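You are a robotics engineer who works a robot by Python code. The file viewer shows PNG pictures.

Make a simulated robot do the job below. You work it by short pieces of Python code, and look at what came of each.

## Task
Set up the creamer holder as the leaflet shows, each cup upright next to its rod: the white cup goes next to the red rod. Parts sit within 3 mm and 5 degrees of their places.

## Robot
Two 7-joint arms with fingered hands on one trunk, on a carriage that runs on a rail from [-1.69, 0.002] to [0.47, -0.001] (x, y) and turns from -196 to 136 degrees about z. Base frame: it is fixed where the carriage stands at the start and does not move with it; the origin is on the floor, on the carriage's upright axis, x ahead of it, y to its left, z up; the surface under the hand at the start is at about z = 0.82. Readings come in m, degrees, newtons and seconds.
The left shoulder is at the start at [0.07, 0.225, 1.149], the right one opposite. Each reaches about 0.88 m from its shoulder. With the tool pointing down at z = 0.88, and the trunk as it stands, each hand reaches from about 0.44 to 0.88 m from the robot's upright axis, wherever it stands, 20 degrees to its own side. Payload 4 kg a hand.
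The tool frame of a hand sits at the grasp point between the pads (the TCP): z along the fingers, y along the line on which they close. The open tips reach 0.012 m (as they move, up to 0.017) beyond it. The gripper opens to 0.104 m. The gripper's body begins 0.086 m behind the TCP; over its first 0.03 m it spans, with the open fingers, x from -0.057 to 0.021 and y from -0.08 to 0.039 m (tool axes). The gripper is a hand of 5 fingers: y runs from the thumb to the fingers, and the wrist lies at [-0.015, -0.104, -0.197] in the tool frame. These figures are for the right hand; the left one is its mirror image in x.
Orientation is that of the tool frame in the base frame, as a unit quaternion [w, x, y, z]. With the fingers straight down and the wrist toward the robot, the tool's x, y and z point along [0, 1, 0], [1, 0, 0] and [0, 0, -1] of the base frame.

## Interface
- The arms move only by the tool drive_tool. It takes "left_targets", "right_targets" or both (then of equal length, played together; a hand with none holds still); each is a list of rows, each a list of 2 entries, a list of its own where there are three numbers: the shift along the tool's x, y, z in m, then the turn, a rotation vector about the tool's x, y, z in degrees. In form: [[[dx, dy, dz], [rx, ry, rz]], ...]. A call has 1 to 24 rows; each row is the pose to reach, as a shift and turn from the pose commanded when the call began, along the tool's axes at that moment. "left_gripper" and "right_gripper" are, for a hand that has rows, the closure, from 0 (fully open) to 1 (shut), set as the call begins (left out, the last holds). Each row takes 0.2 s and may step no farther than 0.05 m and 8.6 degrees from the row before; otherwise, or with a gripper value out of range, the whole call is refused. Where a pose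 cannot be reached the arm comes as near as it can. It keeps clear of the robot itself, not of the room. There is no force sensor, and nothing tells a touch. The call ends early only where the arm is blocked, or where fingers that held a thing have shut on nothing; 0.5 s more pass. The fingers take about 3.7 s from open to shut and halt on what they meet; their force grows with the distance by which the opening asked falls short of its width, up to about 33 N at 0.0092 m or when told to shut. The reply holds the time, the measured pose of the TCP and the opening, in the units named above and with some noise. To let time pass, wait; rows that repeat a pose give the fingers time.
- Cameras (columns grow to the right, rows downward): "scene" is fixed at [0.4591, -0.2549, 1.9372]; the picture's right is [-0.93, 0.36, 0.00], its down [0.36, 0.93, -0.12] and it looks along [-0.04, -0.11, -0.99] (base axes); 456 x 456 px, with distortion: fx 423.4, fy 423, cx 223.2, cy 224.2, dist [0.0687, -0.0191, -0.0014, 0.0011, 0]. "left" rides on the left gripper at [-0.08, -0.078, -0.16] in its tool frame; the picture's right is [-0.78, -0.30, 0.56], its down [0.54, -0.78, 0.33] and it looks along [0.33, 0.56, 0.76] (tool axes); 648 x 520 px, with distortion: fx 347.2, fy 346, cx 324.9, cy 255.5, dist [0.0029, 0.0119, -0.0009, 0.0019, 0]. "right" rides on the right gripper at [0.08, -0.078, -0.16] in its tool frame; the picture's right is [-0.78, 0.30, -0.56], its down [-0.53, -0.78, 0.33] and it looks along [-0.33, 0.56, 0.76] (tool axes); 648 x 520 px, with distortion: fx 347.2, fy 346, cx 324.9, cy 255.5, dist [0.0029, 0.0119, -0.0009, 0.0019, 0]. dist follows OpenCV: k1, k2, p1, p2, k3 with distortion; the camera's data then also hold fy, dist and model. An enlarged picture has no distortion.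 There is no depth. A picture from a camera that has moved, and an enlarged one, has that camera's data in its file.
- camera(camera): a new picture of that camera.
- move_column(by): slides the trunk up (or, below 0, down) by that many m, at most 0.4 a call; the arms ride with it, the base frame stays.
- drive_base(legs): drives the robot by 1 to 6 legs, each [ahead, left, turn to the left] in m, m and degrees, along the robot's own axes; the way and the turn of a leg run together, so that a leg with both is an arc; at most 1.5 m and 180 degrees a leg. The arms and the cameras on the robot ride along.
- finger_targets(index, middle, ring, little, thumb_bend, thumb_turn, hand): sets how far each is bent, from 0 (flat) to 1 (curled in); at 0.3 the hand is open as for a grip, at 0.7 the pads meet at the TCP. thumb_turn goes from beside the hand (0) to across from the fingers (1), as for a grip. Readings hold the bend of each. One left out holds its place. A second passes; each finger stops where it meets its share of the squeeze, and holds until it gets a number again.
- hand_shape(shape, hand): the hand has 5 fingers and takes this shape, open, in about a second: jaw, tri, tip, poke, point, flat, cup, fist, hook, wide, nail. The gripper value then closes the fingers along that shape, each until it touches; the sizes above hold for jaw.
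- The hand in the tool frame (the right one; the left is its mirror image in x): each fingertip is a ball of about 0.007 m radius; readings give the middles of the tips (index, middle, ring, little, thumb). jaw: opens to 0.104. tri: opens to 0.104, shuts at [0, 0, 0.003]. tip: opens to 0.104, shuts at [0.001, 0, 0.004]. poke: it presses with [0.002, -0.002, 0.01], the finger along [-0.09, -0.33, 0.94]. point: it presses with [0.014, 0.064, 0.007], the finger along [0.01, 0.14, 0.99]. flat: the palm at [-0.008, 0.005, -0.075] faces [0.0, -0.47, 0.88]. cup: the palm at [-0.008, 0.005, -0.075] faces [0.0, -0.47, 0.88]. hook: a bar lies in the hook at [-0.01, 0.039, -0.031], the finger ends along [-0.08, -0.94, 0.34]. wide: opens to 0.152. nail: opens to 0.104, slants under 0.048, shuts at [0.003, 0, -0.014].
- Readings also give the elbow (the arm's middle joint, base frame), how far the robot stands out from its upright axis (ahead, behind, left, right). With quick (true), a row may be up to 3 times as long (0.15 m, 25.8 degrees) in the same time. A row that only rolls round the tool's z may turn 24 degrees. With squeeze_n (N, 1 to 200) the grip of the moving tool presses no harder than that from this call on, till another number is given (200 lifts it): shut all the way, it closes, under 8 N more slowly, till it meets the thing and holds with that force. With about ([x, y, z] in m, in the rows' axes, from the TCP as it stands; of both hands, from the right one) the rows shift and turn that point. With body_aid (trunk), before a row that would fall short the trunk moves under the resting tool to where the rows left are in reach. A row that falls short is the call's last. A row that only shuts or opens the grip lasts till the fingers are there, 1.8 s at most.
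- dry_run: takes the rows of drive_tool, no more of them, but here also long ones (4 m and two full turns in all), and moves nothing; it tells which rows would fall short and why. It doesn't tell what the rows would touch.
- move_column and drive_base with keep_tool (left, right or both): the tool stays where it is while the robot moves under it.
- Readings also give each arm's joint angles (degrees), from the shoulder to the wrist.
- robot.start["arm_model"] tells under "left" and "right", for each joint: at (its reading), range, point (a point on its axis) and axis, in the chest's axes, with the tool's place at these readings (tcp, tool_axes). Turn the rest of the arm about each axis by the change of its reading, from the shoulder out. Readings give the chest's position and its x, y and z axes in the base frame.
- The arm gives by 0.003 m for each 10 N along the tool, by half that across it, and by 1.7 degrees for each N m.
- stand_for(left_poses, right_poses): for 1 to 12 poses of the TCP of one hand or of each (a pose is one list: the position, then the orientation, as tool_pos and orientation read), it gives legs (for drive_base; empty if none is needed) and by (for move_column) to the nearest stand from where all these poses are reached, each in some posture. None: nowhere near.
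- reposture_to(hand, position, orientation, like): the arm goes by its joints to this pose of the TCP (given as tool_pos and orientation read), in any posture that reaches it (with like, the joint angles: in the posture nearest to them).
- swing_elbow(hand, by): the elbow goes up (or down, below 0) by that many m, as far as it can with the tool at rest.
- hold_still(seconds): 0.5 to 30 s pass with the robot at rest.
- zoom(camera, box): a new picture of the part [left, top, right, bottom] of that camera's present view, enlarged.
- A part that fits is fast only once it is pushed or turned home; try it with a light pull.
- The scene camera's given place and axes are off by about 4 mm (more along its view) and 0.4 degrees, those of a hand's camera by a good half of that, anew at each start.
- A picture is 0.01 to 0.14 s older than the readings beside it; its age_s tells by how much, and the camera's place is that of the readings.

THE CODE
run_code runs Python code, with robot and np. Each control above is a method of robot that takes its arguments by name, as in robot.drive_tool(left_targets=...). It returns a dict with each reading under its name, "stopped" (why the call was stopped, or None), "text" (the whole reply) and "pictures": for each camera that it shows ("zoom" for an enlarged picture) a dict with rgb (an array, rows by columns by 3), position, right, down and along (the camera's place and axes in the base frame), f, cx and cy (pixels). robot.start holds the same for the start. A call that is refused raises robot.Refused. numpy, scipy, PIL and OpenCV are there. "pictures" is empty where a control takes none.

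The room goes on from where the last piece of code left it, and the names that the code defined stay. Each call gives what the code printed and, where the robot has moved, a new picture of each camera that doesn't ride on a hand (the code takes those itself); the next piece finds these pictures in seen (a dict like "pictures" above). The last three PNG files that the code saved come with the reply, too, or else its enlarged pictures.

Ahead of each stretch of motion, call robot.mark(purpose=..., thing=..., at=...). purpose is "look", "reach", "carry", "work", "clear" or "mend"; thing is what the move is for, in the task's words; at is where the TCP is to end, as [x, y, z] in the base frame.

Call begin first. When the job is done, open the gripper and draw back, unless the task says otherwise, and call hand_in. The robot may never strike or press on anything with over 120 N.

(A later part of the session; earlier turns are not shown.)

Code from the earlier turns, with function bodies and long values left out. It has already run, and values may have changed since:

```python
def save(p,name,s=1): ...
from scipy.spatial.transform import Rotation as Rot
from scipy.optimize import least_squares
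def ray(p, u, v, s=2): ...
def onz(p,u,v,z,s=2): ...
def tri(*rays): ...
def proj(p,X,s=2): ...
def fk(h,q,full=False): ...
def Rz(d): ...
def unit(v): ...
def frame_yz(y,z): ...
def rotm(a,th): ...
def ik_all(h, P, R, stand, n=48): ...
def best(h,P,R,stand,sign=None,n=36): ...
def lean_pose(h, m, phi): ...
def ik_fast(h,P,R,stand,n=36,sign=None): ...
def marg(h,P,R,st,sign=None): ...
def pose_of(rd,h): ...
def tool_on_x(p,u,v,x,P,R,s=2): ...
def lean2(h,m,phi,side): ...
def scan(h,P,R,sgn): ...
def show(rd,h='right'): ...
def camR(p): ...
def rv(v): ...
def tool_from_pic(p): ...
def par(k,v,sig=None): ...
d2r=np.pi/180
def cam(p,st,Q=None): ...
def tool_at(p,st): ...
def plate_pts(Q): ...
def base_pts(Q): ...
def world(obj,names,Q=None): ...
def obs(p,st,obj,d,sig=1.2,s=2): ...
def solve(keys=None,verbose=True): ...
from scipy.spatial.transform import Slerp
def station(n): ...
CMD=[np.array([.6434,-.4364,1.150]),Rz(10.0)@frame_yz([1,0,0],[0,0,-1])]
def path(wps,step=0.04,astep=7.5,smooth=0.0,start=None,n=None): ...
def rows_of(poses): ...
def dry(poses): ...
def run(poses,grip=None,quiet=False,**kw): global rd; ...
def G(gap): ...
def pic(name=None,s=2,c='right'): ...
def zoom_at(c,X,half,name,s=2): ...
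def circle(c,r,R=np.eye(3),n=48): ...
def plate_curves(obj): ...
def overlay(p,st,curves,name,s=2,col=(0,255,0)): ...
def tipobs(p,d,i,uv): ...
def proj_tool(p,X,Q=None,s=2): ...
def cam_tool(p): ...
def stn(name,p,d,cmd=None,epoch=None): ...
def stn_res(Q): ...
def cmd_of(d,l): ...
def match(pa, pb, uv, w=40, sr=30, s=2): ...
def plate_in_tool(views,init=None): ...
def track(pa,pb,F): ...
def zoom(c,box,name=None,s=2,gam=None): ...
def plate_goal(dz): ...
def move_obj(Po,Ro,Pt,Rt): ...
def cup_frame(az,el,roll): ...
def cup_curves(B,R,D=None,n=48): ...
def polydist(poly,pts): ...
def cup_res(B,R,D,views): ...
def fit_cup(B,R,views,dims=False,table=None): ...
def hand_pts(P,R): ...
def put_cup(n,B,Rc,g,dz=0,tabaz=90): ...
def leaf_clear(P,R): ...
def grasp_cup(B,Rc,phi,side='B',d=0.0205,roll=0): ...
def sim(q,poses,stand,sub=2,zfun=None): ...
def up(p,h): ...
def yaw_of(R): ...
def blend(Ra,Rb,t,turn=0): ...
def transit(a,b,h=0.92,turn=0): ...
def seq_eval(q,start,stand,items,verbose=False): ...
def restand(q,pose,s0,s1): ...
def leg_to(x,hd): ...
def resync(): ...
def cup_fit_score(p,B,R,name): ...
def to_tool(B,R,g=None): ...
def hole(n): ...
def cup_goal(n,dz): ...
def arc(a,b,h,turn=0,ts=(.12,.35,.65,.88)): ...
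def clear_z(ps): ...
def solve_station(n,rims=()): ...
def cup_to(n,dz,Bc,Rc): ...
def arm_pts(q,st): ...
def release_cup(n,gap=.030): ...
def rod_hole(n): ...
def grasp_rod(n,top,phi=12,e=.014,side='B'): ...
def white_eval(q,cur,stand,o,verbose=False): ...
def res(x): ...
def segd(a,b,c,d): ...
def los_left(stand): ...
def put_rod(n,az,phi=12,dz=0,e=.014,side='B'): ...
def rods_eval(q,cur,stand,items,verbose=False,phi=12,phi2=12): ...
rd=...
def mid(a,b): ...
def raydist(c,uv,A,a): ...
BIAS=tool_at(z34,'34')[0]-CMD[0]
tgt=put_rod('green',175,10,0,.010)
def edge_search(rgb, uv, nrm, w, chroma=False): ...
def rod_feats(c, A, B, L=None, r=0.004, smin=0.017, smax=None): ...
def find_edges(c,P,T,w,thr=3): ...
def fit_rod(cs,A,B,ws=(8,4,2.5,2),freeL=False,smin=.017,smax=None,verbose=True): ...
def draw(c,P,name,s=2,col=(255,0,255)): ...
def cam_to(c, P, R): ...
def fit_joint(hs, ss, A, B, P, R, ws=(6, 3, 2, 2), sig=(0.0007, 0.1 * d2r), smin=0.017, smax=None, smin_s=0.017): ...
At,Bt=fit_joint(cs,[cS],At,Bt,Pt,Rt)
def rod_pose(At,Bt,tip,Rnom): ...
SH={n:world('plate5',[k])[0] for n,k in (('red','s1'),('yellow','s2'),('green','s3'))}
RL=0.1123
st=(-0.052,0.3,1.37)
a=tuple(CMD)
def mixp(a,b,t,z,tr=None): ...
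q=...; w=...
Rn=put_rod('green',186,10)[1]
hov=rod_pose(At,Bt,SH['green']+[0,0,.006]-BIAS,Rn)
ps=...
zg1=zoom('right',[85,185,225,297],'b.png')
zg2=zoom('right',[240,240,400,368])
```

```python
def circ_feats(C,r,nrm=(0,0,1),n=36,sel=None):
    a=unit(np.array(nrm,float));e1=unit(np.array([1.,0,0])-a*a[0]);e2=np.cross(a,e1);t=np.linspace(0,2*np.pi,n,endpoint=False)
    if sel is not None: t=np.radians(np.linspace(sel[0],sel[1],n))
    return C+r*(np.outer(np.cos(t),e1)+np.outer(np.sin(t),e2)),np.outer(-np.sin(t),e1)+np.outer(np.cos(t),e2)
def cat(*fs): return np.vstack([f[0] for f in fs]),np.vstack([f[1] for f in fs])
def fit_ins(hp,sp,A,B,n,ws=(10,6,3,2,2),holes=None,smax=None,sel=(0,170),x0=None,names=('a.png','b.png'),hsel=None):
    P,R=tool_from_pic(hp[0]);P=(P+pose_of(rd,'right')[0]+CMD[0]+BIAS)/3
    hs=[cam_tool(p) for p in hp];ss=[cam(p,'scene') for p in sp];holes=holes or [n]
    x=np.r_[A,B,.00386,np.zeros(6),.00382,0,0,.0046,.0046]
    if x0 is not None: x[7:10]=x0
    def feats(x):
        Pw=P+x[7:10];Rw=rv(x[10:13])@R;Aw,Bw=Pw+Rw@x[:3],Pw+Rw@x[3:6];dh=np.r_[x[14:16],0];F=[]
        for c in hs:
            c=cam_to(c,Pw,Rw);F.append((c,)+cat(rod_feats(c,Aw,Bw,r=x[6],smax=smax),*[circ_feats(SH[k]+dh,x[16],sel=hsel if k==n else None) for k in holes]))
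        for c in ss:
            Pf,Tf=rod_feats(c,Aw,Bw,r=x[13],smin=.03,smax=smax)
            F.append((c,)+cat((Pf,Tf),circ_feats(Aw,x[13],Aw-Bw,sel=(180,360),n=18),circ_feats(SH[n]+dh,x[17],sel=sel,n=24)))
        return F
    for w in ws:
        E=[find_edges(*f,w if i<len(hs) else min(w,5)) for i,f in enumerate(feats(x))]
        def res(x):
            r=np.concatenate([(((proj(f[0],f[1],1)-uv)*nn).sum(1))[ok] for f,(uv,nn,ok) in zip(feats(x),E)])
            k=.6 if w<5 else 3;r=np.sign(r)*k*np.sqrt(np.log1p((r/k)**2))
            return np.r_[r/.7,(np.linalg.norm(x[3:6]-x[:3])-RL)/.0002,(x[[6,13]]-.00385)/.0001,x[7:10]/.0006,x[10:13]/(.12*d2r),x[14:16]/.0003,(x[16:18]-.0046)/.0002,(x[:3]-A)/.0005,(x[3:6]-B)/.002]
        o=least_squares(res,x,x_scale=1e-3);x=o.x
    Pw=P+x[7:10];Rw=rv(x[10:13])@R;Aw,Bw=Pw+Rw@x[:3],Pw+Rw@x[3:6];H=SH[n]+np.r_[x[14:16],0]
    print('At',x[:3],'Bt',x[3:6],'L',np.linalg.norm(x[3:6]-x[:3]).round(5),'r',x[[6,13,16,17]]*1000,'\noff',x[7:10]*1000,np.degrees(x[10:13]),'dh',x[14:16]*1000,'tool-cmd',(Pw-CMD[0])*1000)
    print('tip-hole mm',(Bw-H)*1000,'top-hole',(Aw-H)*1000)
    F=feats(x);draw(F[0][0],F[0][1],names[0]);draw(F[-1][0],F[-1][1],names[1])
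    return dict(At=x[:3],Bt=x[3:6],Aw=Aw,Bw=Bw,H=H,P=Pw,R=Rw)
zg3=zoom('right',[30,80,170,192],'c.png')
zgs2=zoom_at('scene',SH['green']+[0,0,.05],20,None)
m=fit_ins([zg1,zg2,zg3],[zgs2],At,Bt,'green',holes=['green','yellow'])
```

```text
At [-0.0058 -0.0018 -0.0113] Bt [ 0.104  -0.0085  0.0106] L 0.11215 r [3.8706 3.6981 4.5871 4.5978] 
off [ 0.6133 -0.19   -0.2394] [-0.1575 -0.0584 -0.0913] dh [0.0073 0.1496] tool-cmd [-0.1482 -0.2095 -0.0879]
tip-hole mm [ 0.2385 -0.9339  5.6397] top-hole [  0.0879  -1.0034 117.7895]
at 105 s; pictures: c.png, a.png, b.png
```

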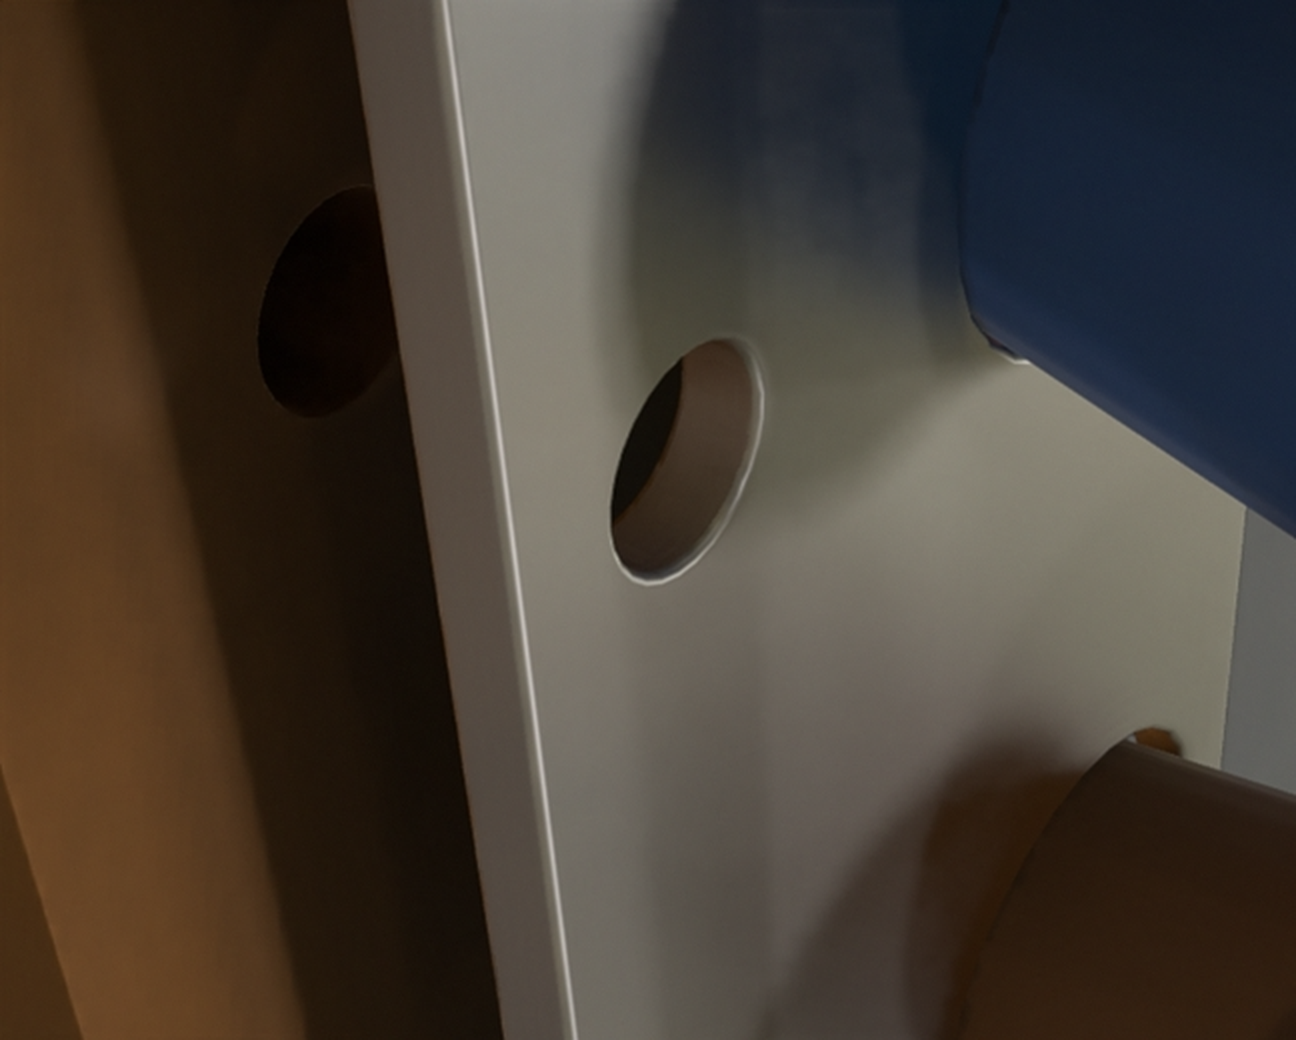

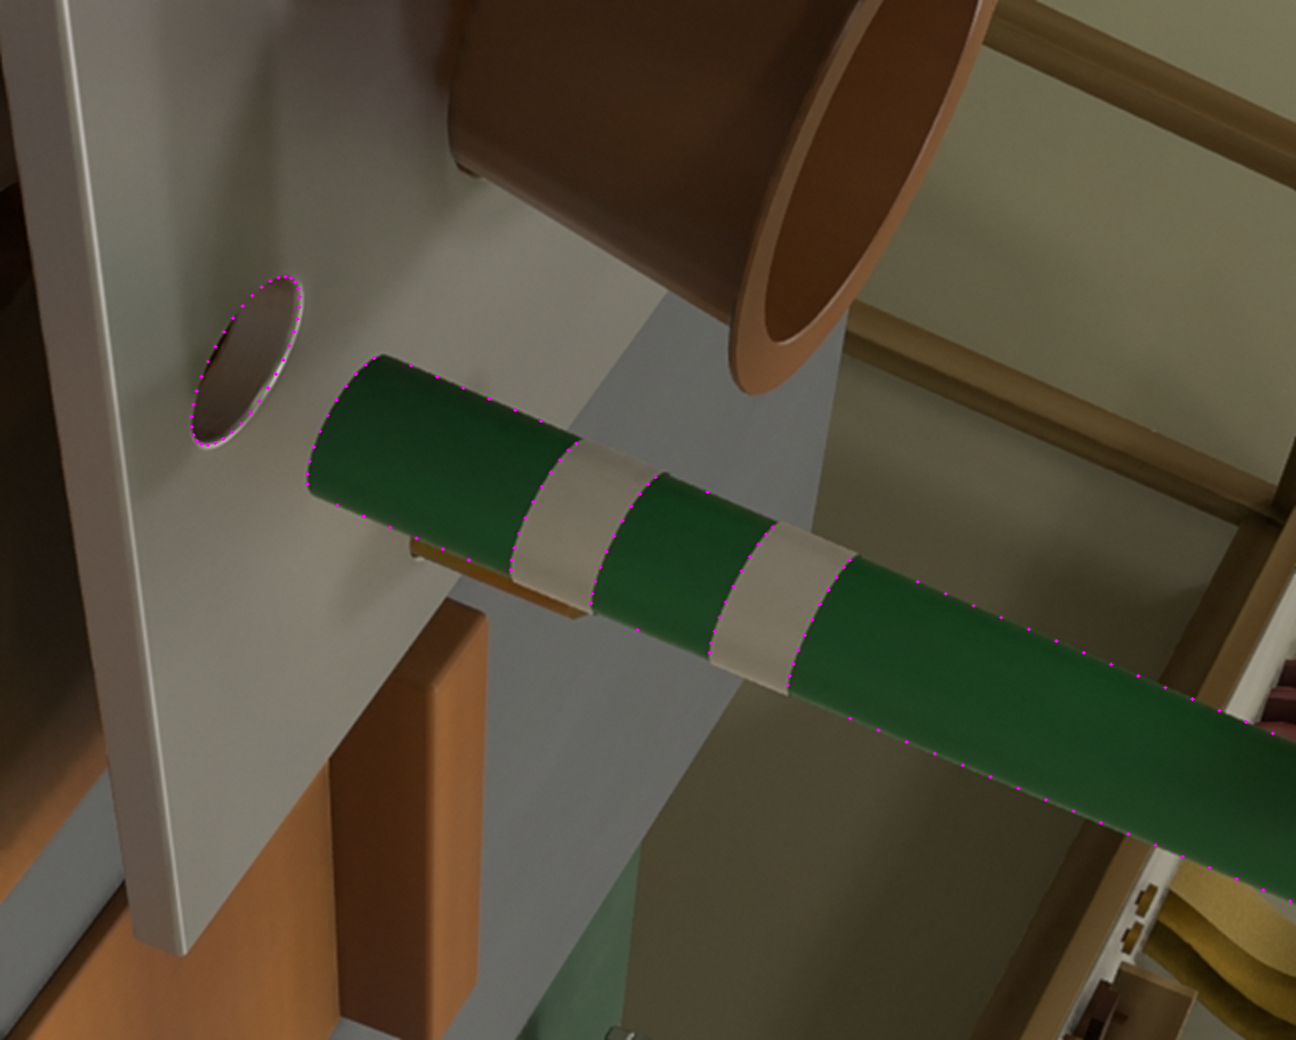

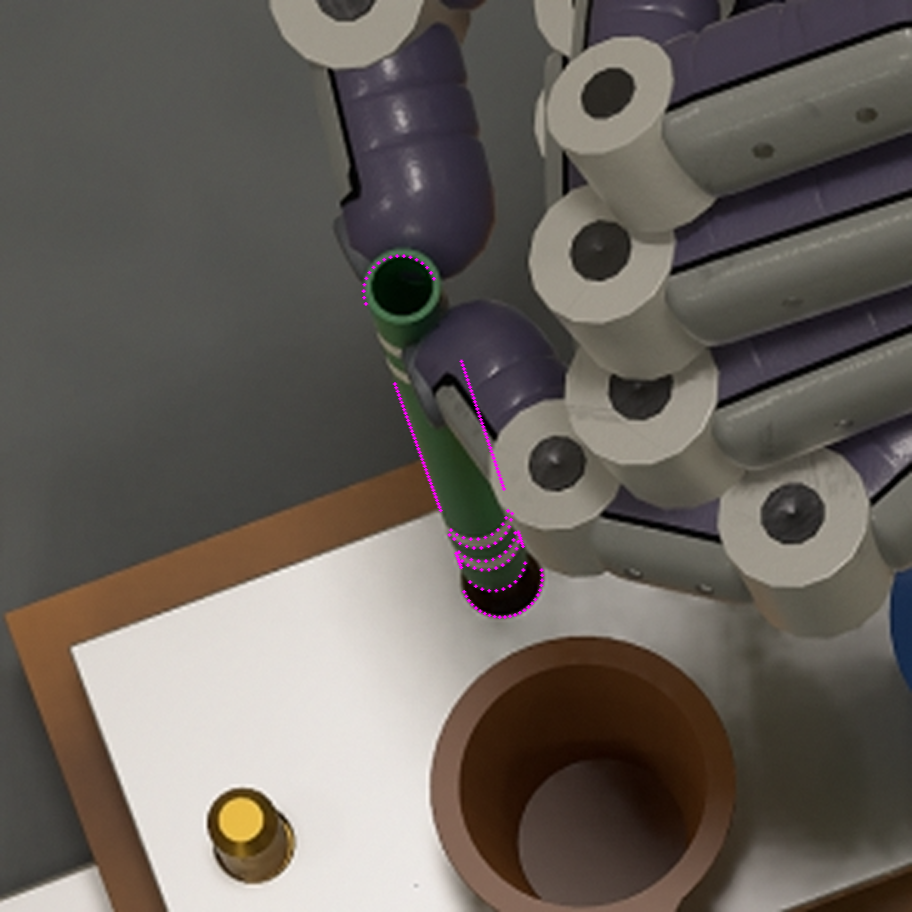

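```python
def fit_circle(c,C,r,sel=None,ws=(8,4,2,2),thr=1.0):
    x=np.r_[C[:2],r]
    f=lambda x:circ_feats(np.r_[x[:2],C[2]],x[2],sel=sel,n=48)
    for w in ws:
        uv,nn,ok=find_edges(c,*f(x),w,thr)
        x=least_squares(lambda x:np.r_[((proj(c,f(x)[0],1)-uv)*nn).sum(1)[ok]/.4,(x[2]-r)/.001],x,x_scale=1e-3,loss='cauchy',f_scale=2).x
    return x
c3=cam_to(cam_tool(zg3),m['P'],m['R'])
print(fit_circle(c3,rod_hole('yellow'),.0046,sel=(140,360))*1000,fit_circle(c3,SH['yellow'],.0046)*1000)
dP=m['H']+[0,-.0002,.0012]-m['Bw'];print(dP)
a=tuple(CMD);run([(a[0]+dP*[.8,.8,.5],a[1]),(a[0]+dP,a[1])])
def shots(n):
    global zg1,zg2,zg3,zgs2
    zg1=zoom('right',[85,185,225,297]);zg2=zoom('right',[240,240,400,368]);zg3=zoom('right',[40,70,180,182]);zgs2=zoom_at('scene',SH[n]+[0,0,.05],20,None)
shots('green');m=fit_ins([zg1,zg2,zg3],[zgs2],m['At'],m['Bt'],'green',holes=['green','yellow'],hsel=(100,300))
```

```text
[ 399.2264 -536.0391    4.2867] [ 398.9761 -535.8497    4.7002]
[-0.0002  0.0007 -0.0044]
t 106.3 rows 2 stopped None pos [ 0.4642 -0.5337  0.9593] err mm [ 0.6 -0.8  0.1] deg [ 0.03 -0.07 -0.19] gap 0.0039
  q [12.7, 32.5, 39.8, 44.5, -82.3, 93.2, -4.2] elbow [0.0946, -0.42, 1.1011] chest [-0.052, -0.0006, 1.3701] 
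  tips [[0.0038, 0.0069, -0.0136], [-0.0089, -0.003, -0.0565], [-0.025, -0.0063, -0.0641], [-0.0379, -0.0059, -0.0702], [0.0033, -0.012, -0.0162]]
At [-0.0058 -0.0018 -0.0115] Bt [ 0.1039 -0.0086  0.0106] L 0.1121 r [3.8685 3.6629 4.6491 4.6723] 
off [-0.0407  0.1324 -0.1455] [-0.0987 -0.0352  0.0079] dh [-0.0163  0.0905] tool-cmd [-0.4683  0.2213 -0.2264]
tip-hole mm [-0.6035  0.1743  1.1047] top-hole [ -0.5833   0.1486 113.2077]
at 106 s; pictures: scene, a.png, b.png
```

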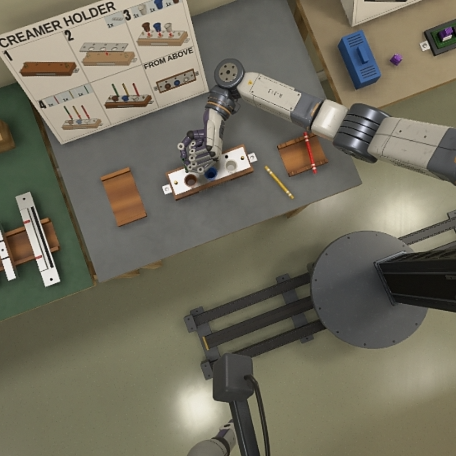

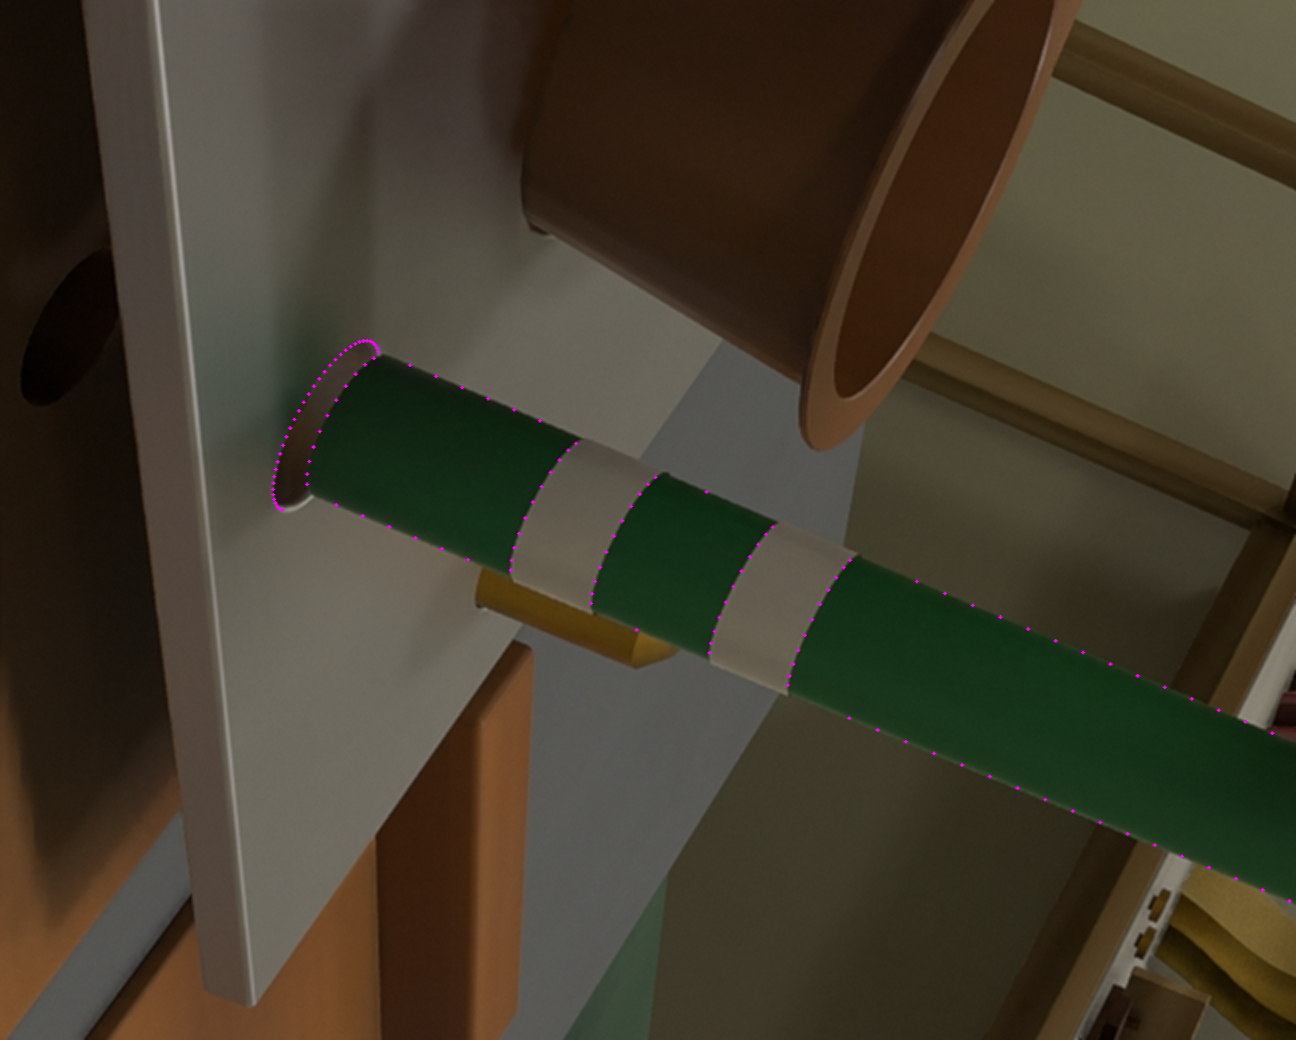

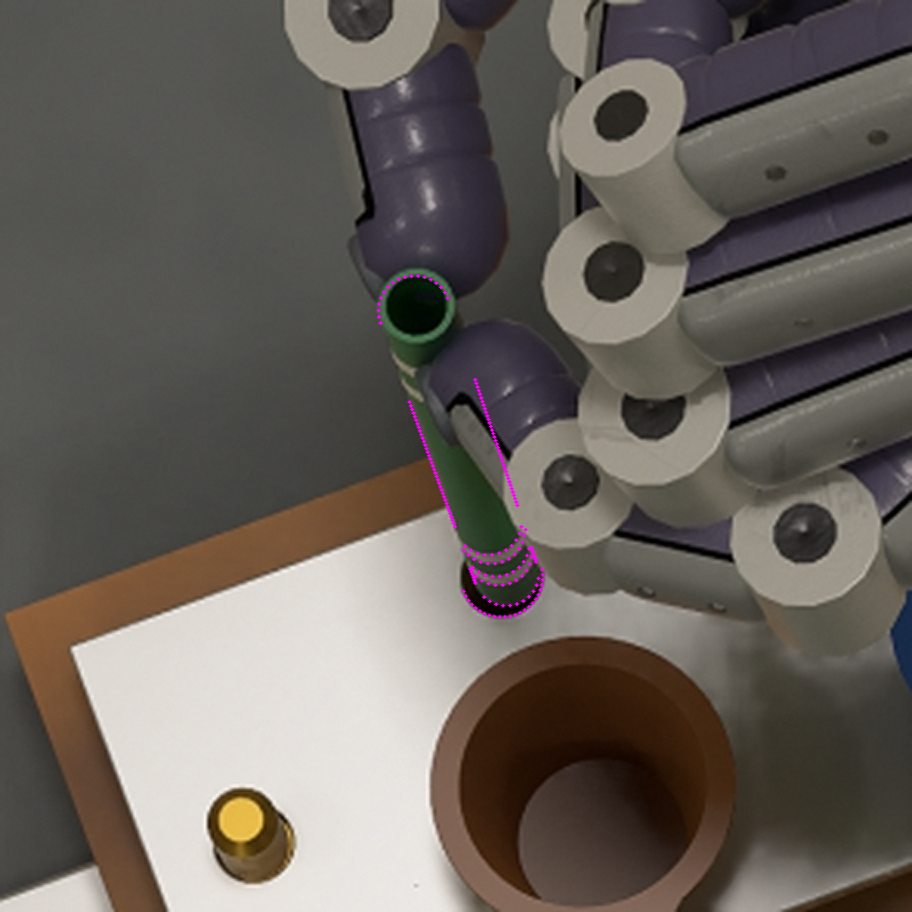

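```python
a=tuple(CMD);c=np.array([.00055,-.0003,0])
run([(a[0]+c+[0,0,-d],a[1]) for d in (.0005,.002,.005,.009,.0122)])
shots('green');save(zg1,'c.png',2)
m=fit_ins([zg1,zg2,zg3],[zgs2],m['At'],m['Bt'],'green',holes=['green','yellow'],hsel=(100,300),smax=.099)
```

```text
t 107.6 rows 5 stopped None pos [ 0.4644 -0.5328  0.947 ] err mm [ 0.3  0.4 -0. ] deg [ 0.19  0.03 -0.2 ] gap 0.0039
  q [14.1, 33.1, 38.9, 40.1, -82.5, 93.3, -7.3] elbow [0.1016, -0.4209, 1.1042] chest [-0.0519, -0.0006, 1.3701] 
  tips [[0.0038, 0.0069, -0.0136], [-0.0089, -0.003, -0.0565], [-0.025, -0.0063, -0.0641], [-0.0379, -0.0059, -0.0702], [0.0033, -0.012, -0.0162]]
At [-0.0058 -0.0018 -0.0115] Bt [ 0.1039 -0.0086  0.0106] L 0.1121 r [3.8704 3.6165 4.6614 4.5889] 
off [-0.2643  0.2057 -0.3637] [-0.0842 -0.025   0.0153] dh [0.0196 0.2246] tool-cmd [-0.4501  0.6286 -0.7597]
tip-hole mm [ -0.0921   0.32   -11.625 ] top-hole [ -0.0506   0.107  100.4778]
at 108 s; pictures: scene, c.png, a.png, b.png
```

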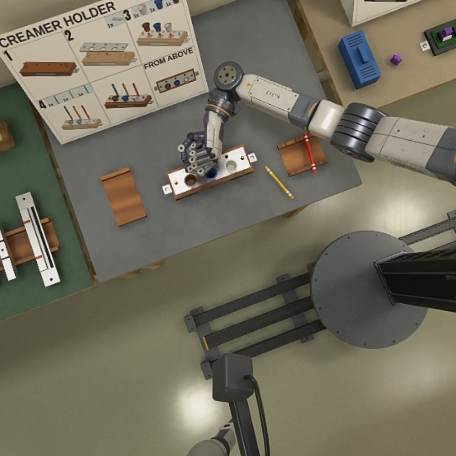

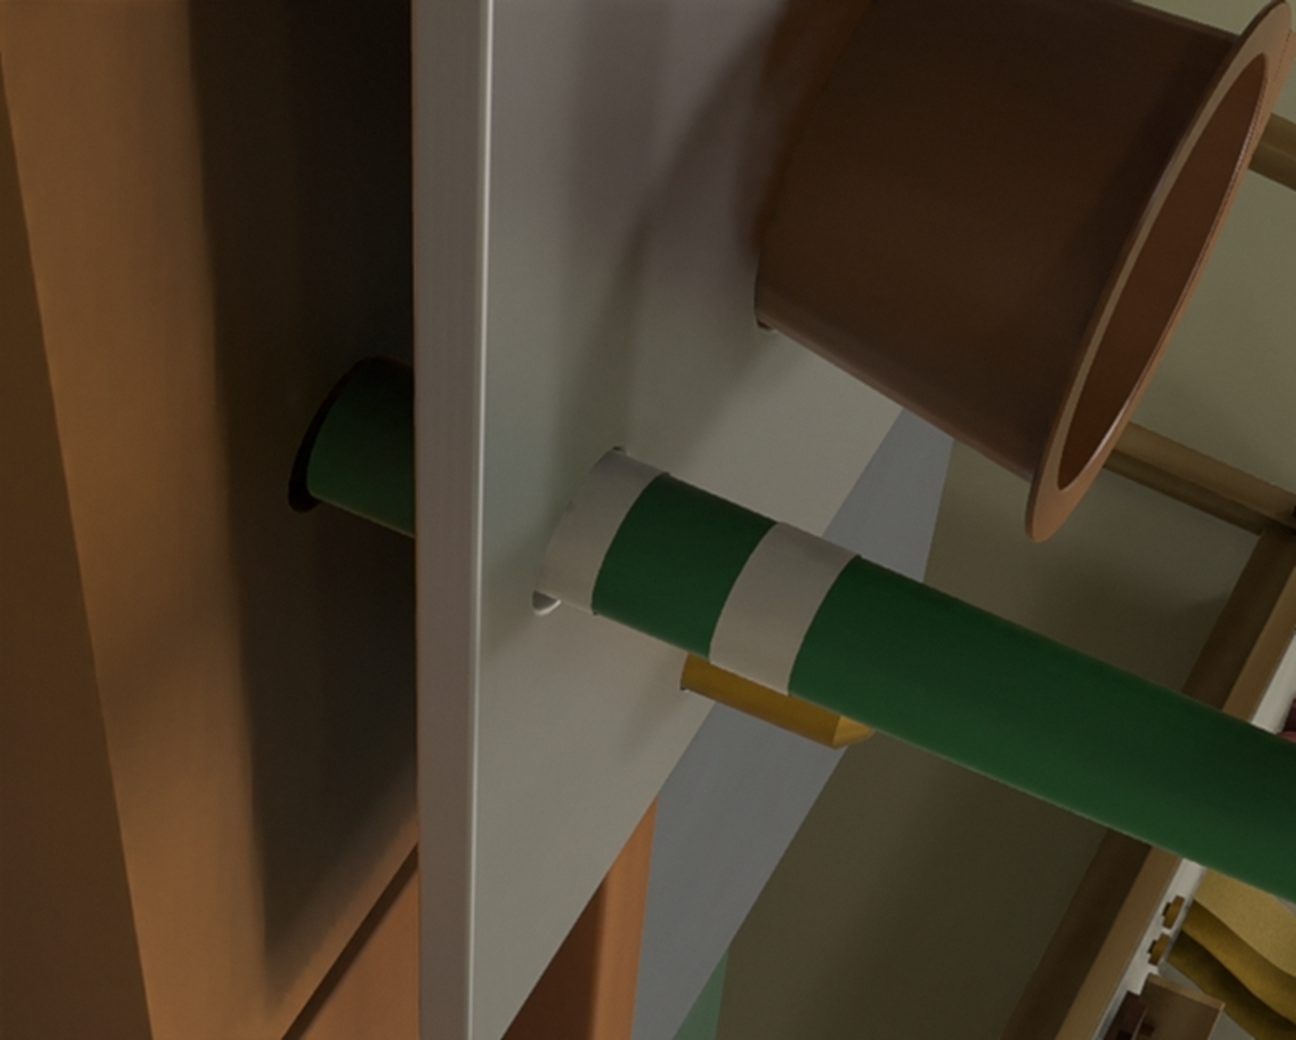

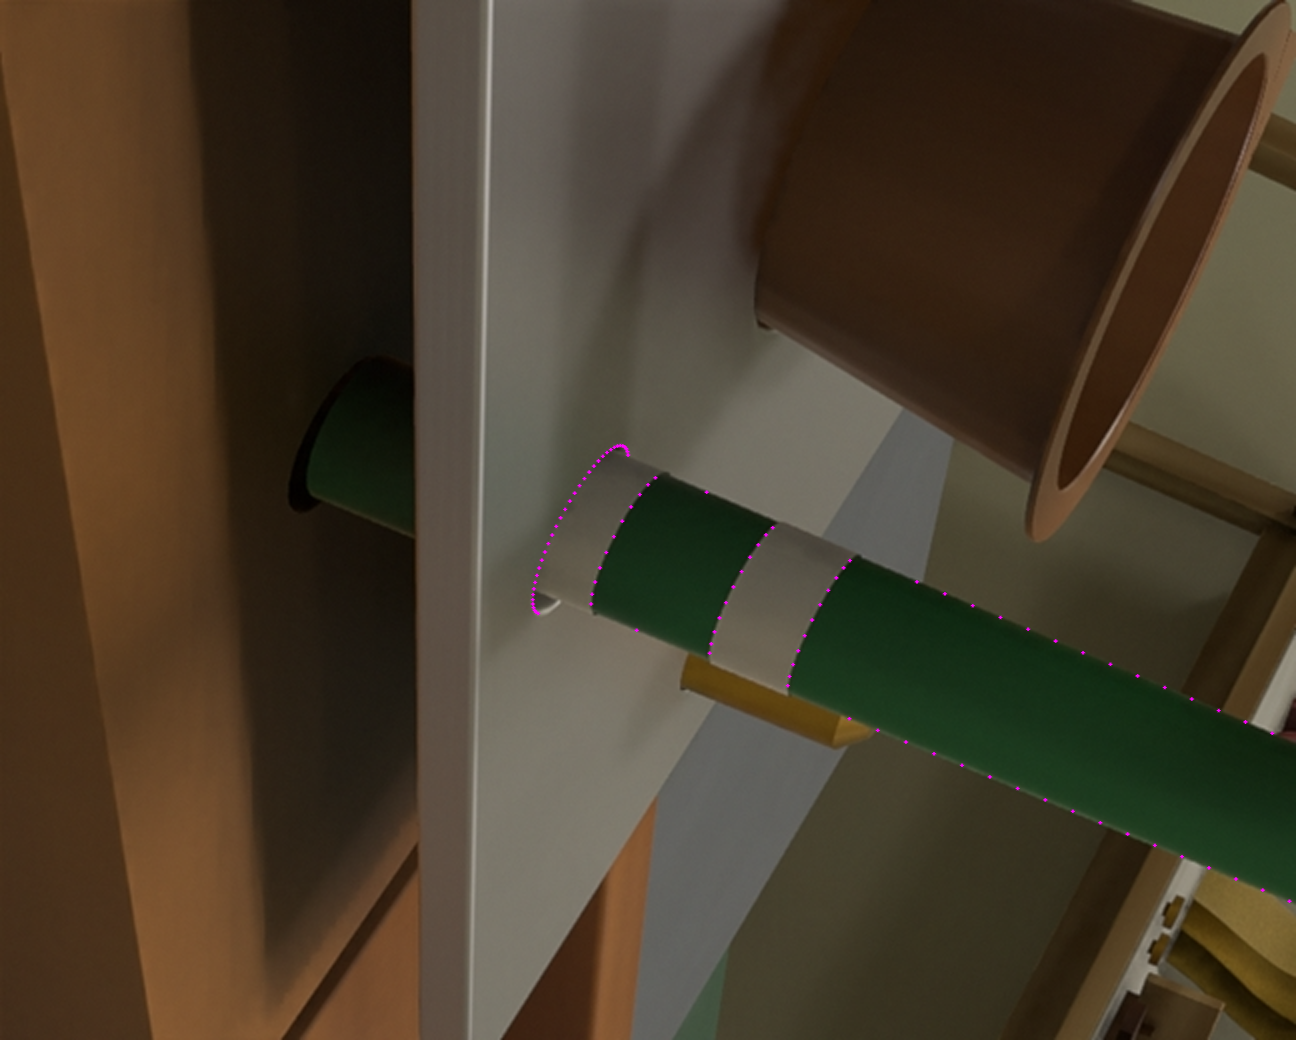

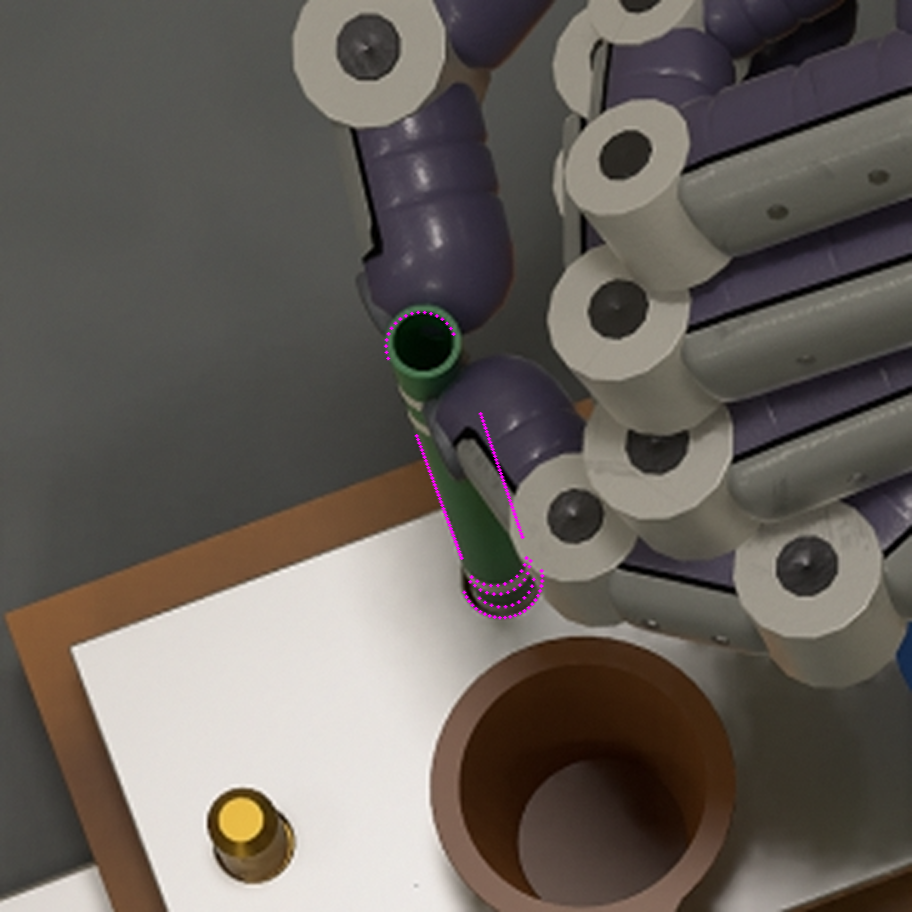

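```python
a=tuple(CMD);c=np.array([.0002,-.0007,0])
run([(a[0]+c+[0,0,-d],a[1]) for d in (.0001,.0015,.004,.008,.0115)])
shots('green');save(zg2,'c.png',2)
m=fit_ins([zg1,zg2,zg3],[zgs2],m['At'],m['Bt'],'green',holes=['green','yellow'],hsel=(100,300),smax=.089)
```

```text
t 108.9 rows 5 stopped None pos [ 0.4641 -0.5332  0.9353] err mm [-0.2  0.7 -0.2] deg [ 0.19  0.03 -0.2 ] gap 0.0032
  q [15.6, 33.9, 38.0, 35.5, -82.7, 93.5, -10.4] elbow [0.1097, -0.4246, 1.109] chest [-0.0519, -0.0006, 1.3701] 
  tips [[0.0043, 0.0065, -0.0127], [-0.0089, -0.003, -0.0565], [-0.0261, -0.0048, -0.064], [-0.0379, -0.0059, -0.0702], [0.0033, -0.012, -0.0162]]
At [-0.006  -0.0014 -0.0114] Bt [ 0.1035 -0.0077  0.0113] L 0.11207 r [3.8581 3.5879 4.5066 4.5961] 
off [ 0.066   0.4225 -0.2002] [-0.0809 -0.0161 -0.0342] dh [0.076  0.2396] tool-cmd [-0.8193  0.4455 -0.2784]
tip-hole mm [  0.3399   0.3401 -22.3352] top-hole [-0.1652 -0.3712 89.7281]
at 109 s; pictures: scene, c.png, a.png, b.png
```

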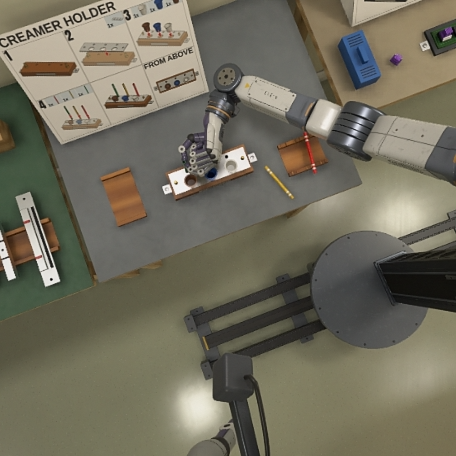

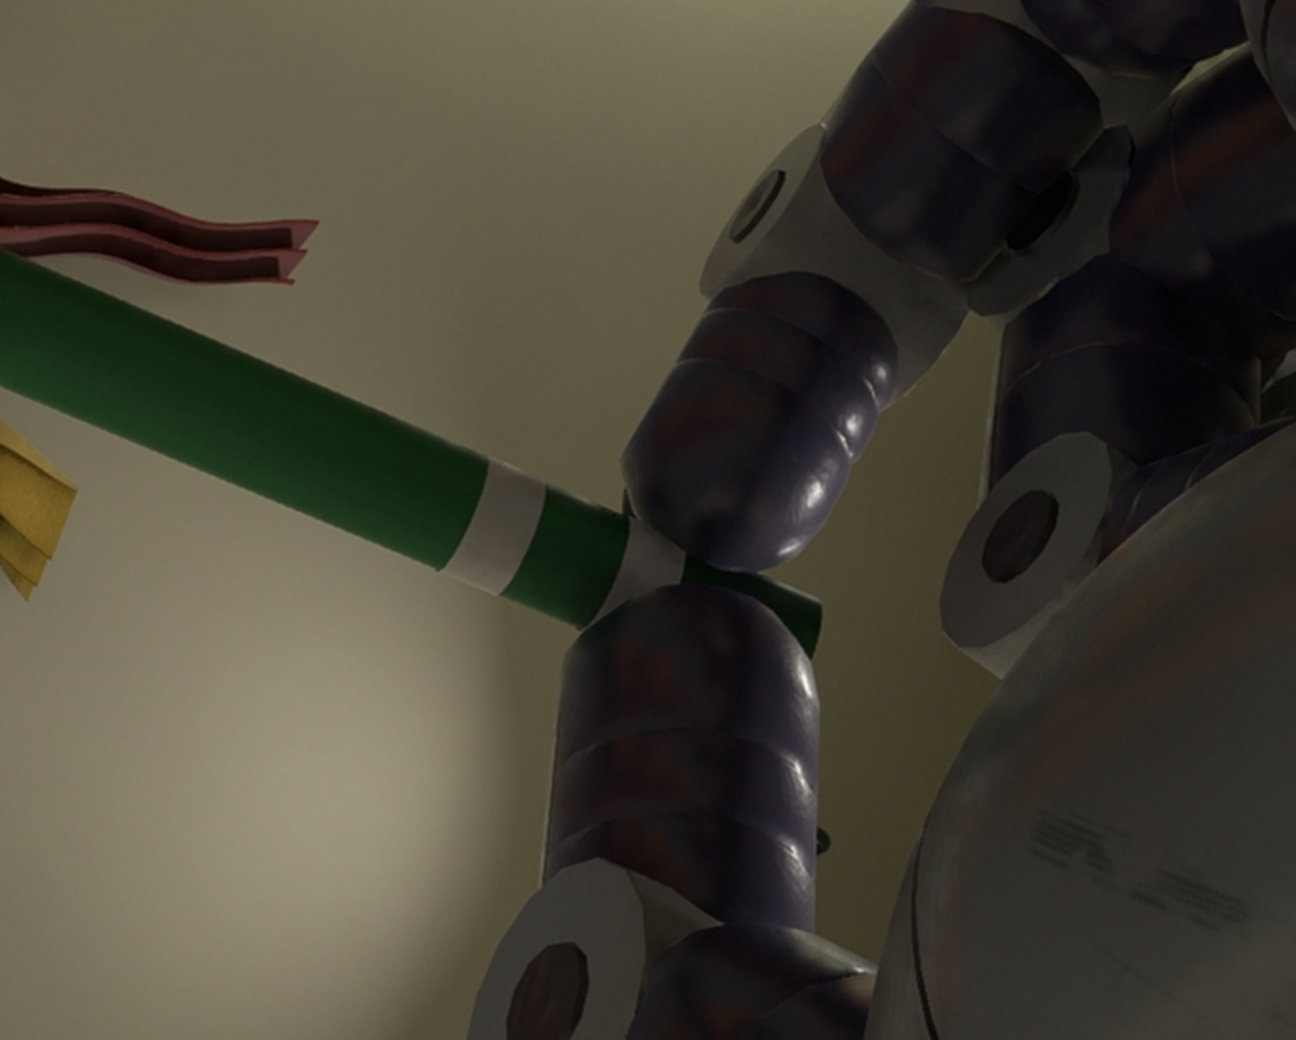

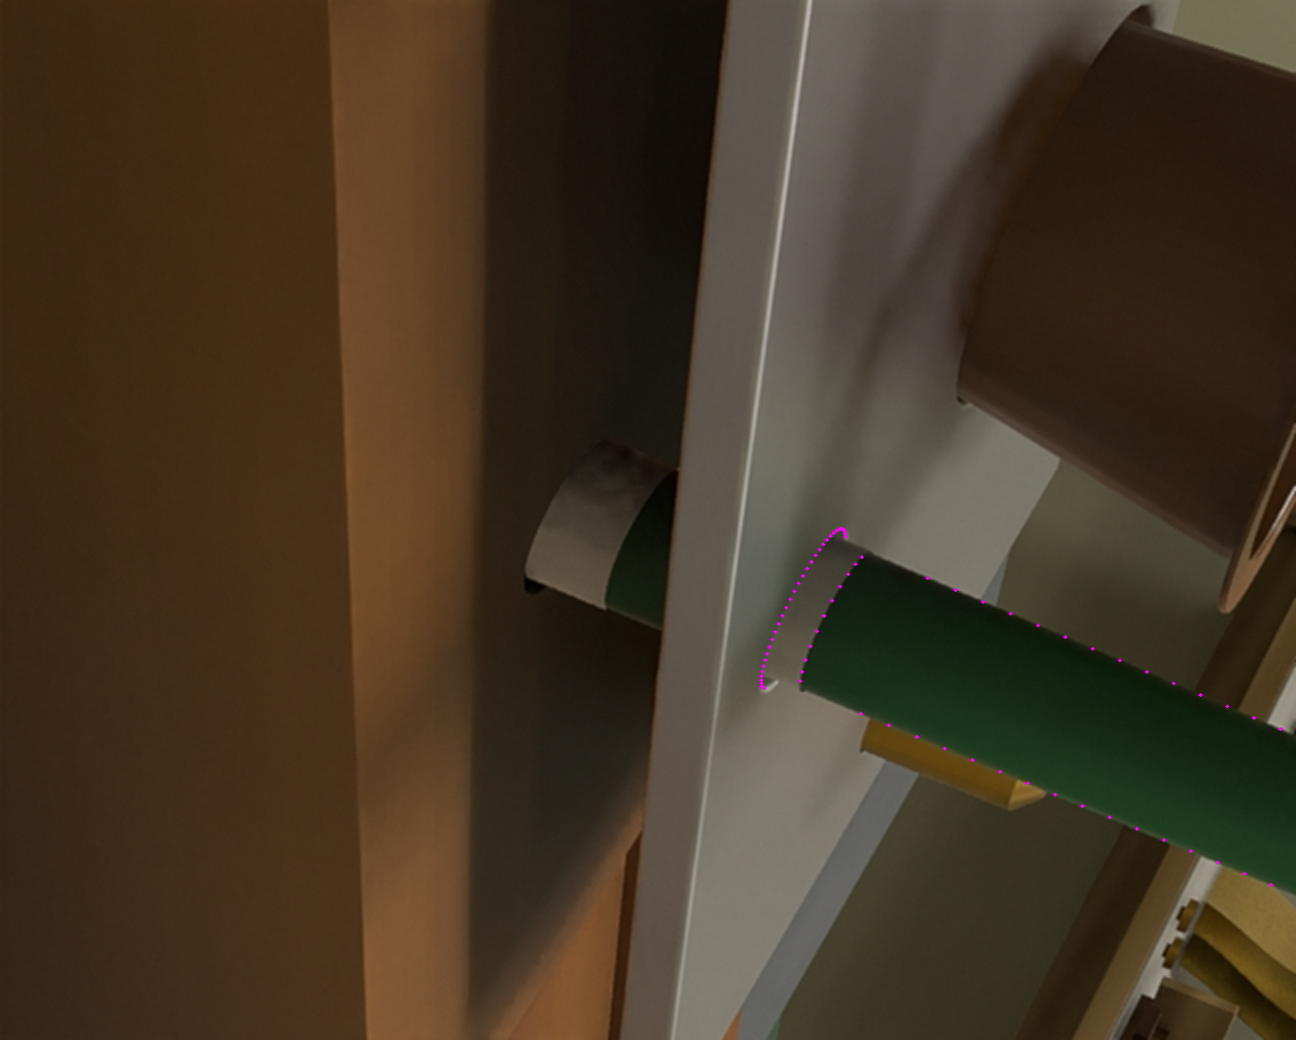

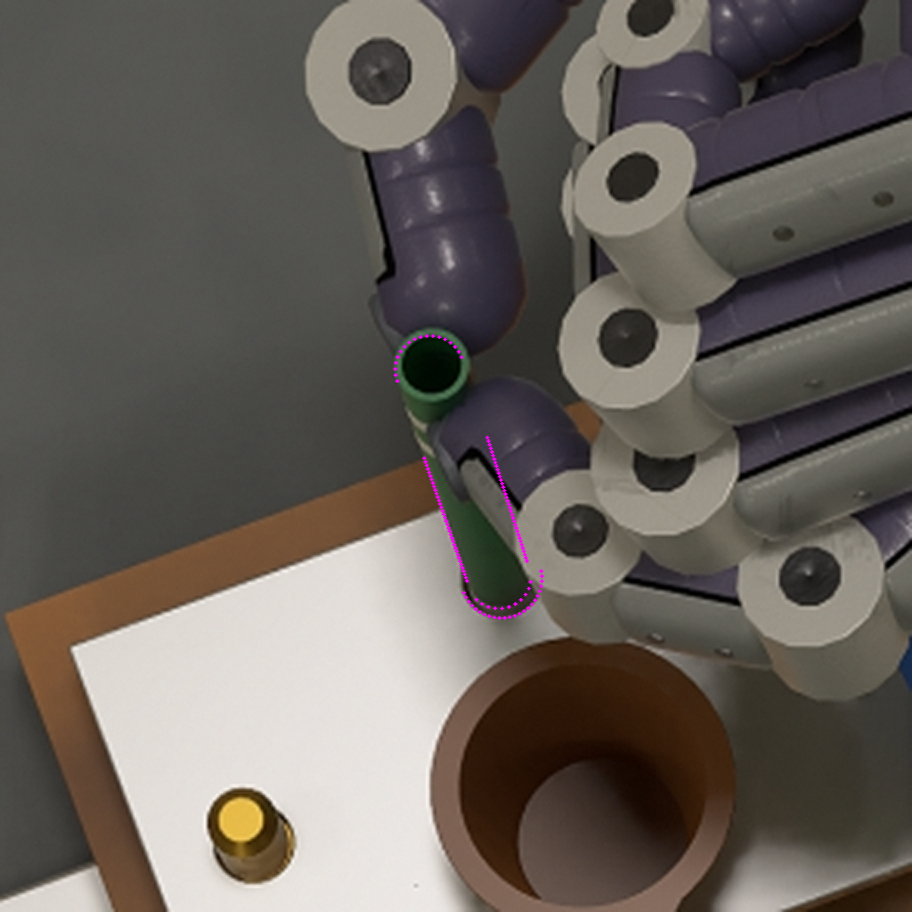

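```python
zl=zoom('scene',[100,70,156,126],'a.png');zl2=zoom('scene',[55,88,107,140],'b.png');p=pic('c.png')
```

```text
at 109 s; pictures: a.png, b.png, c.png
```

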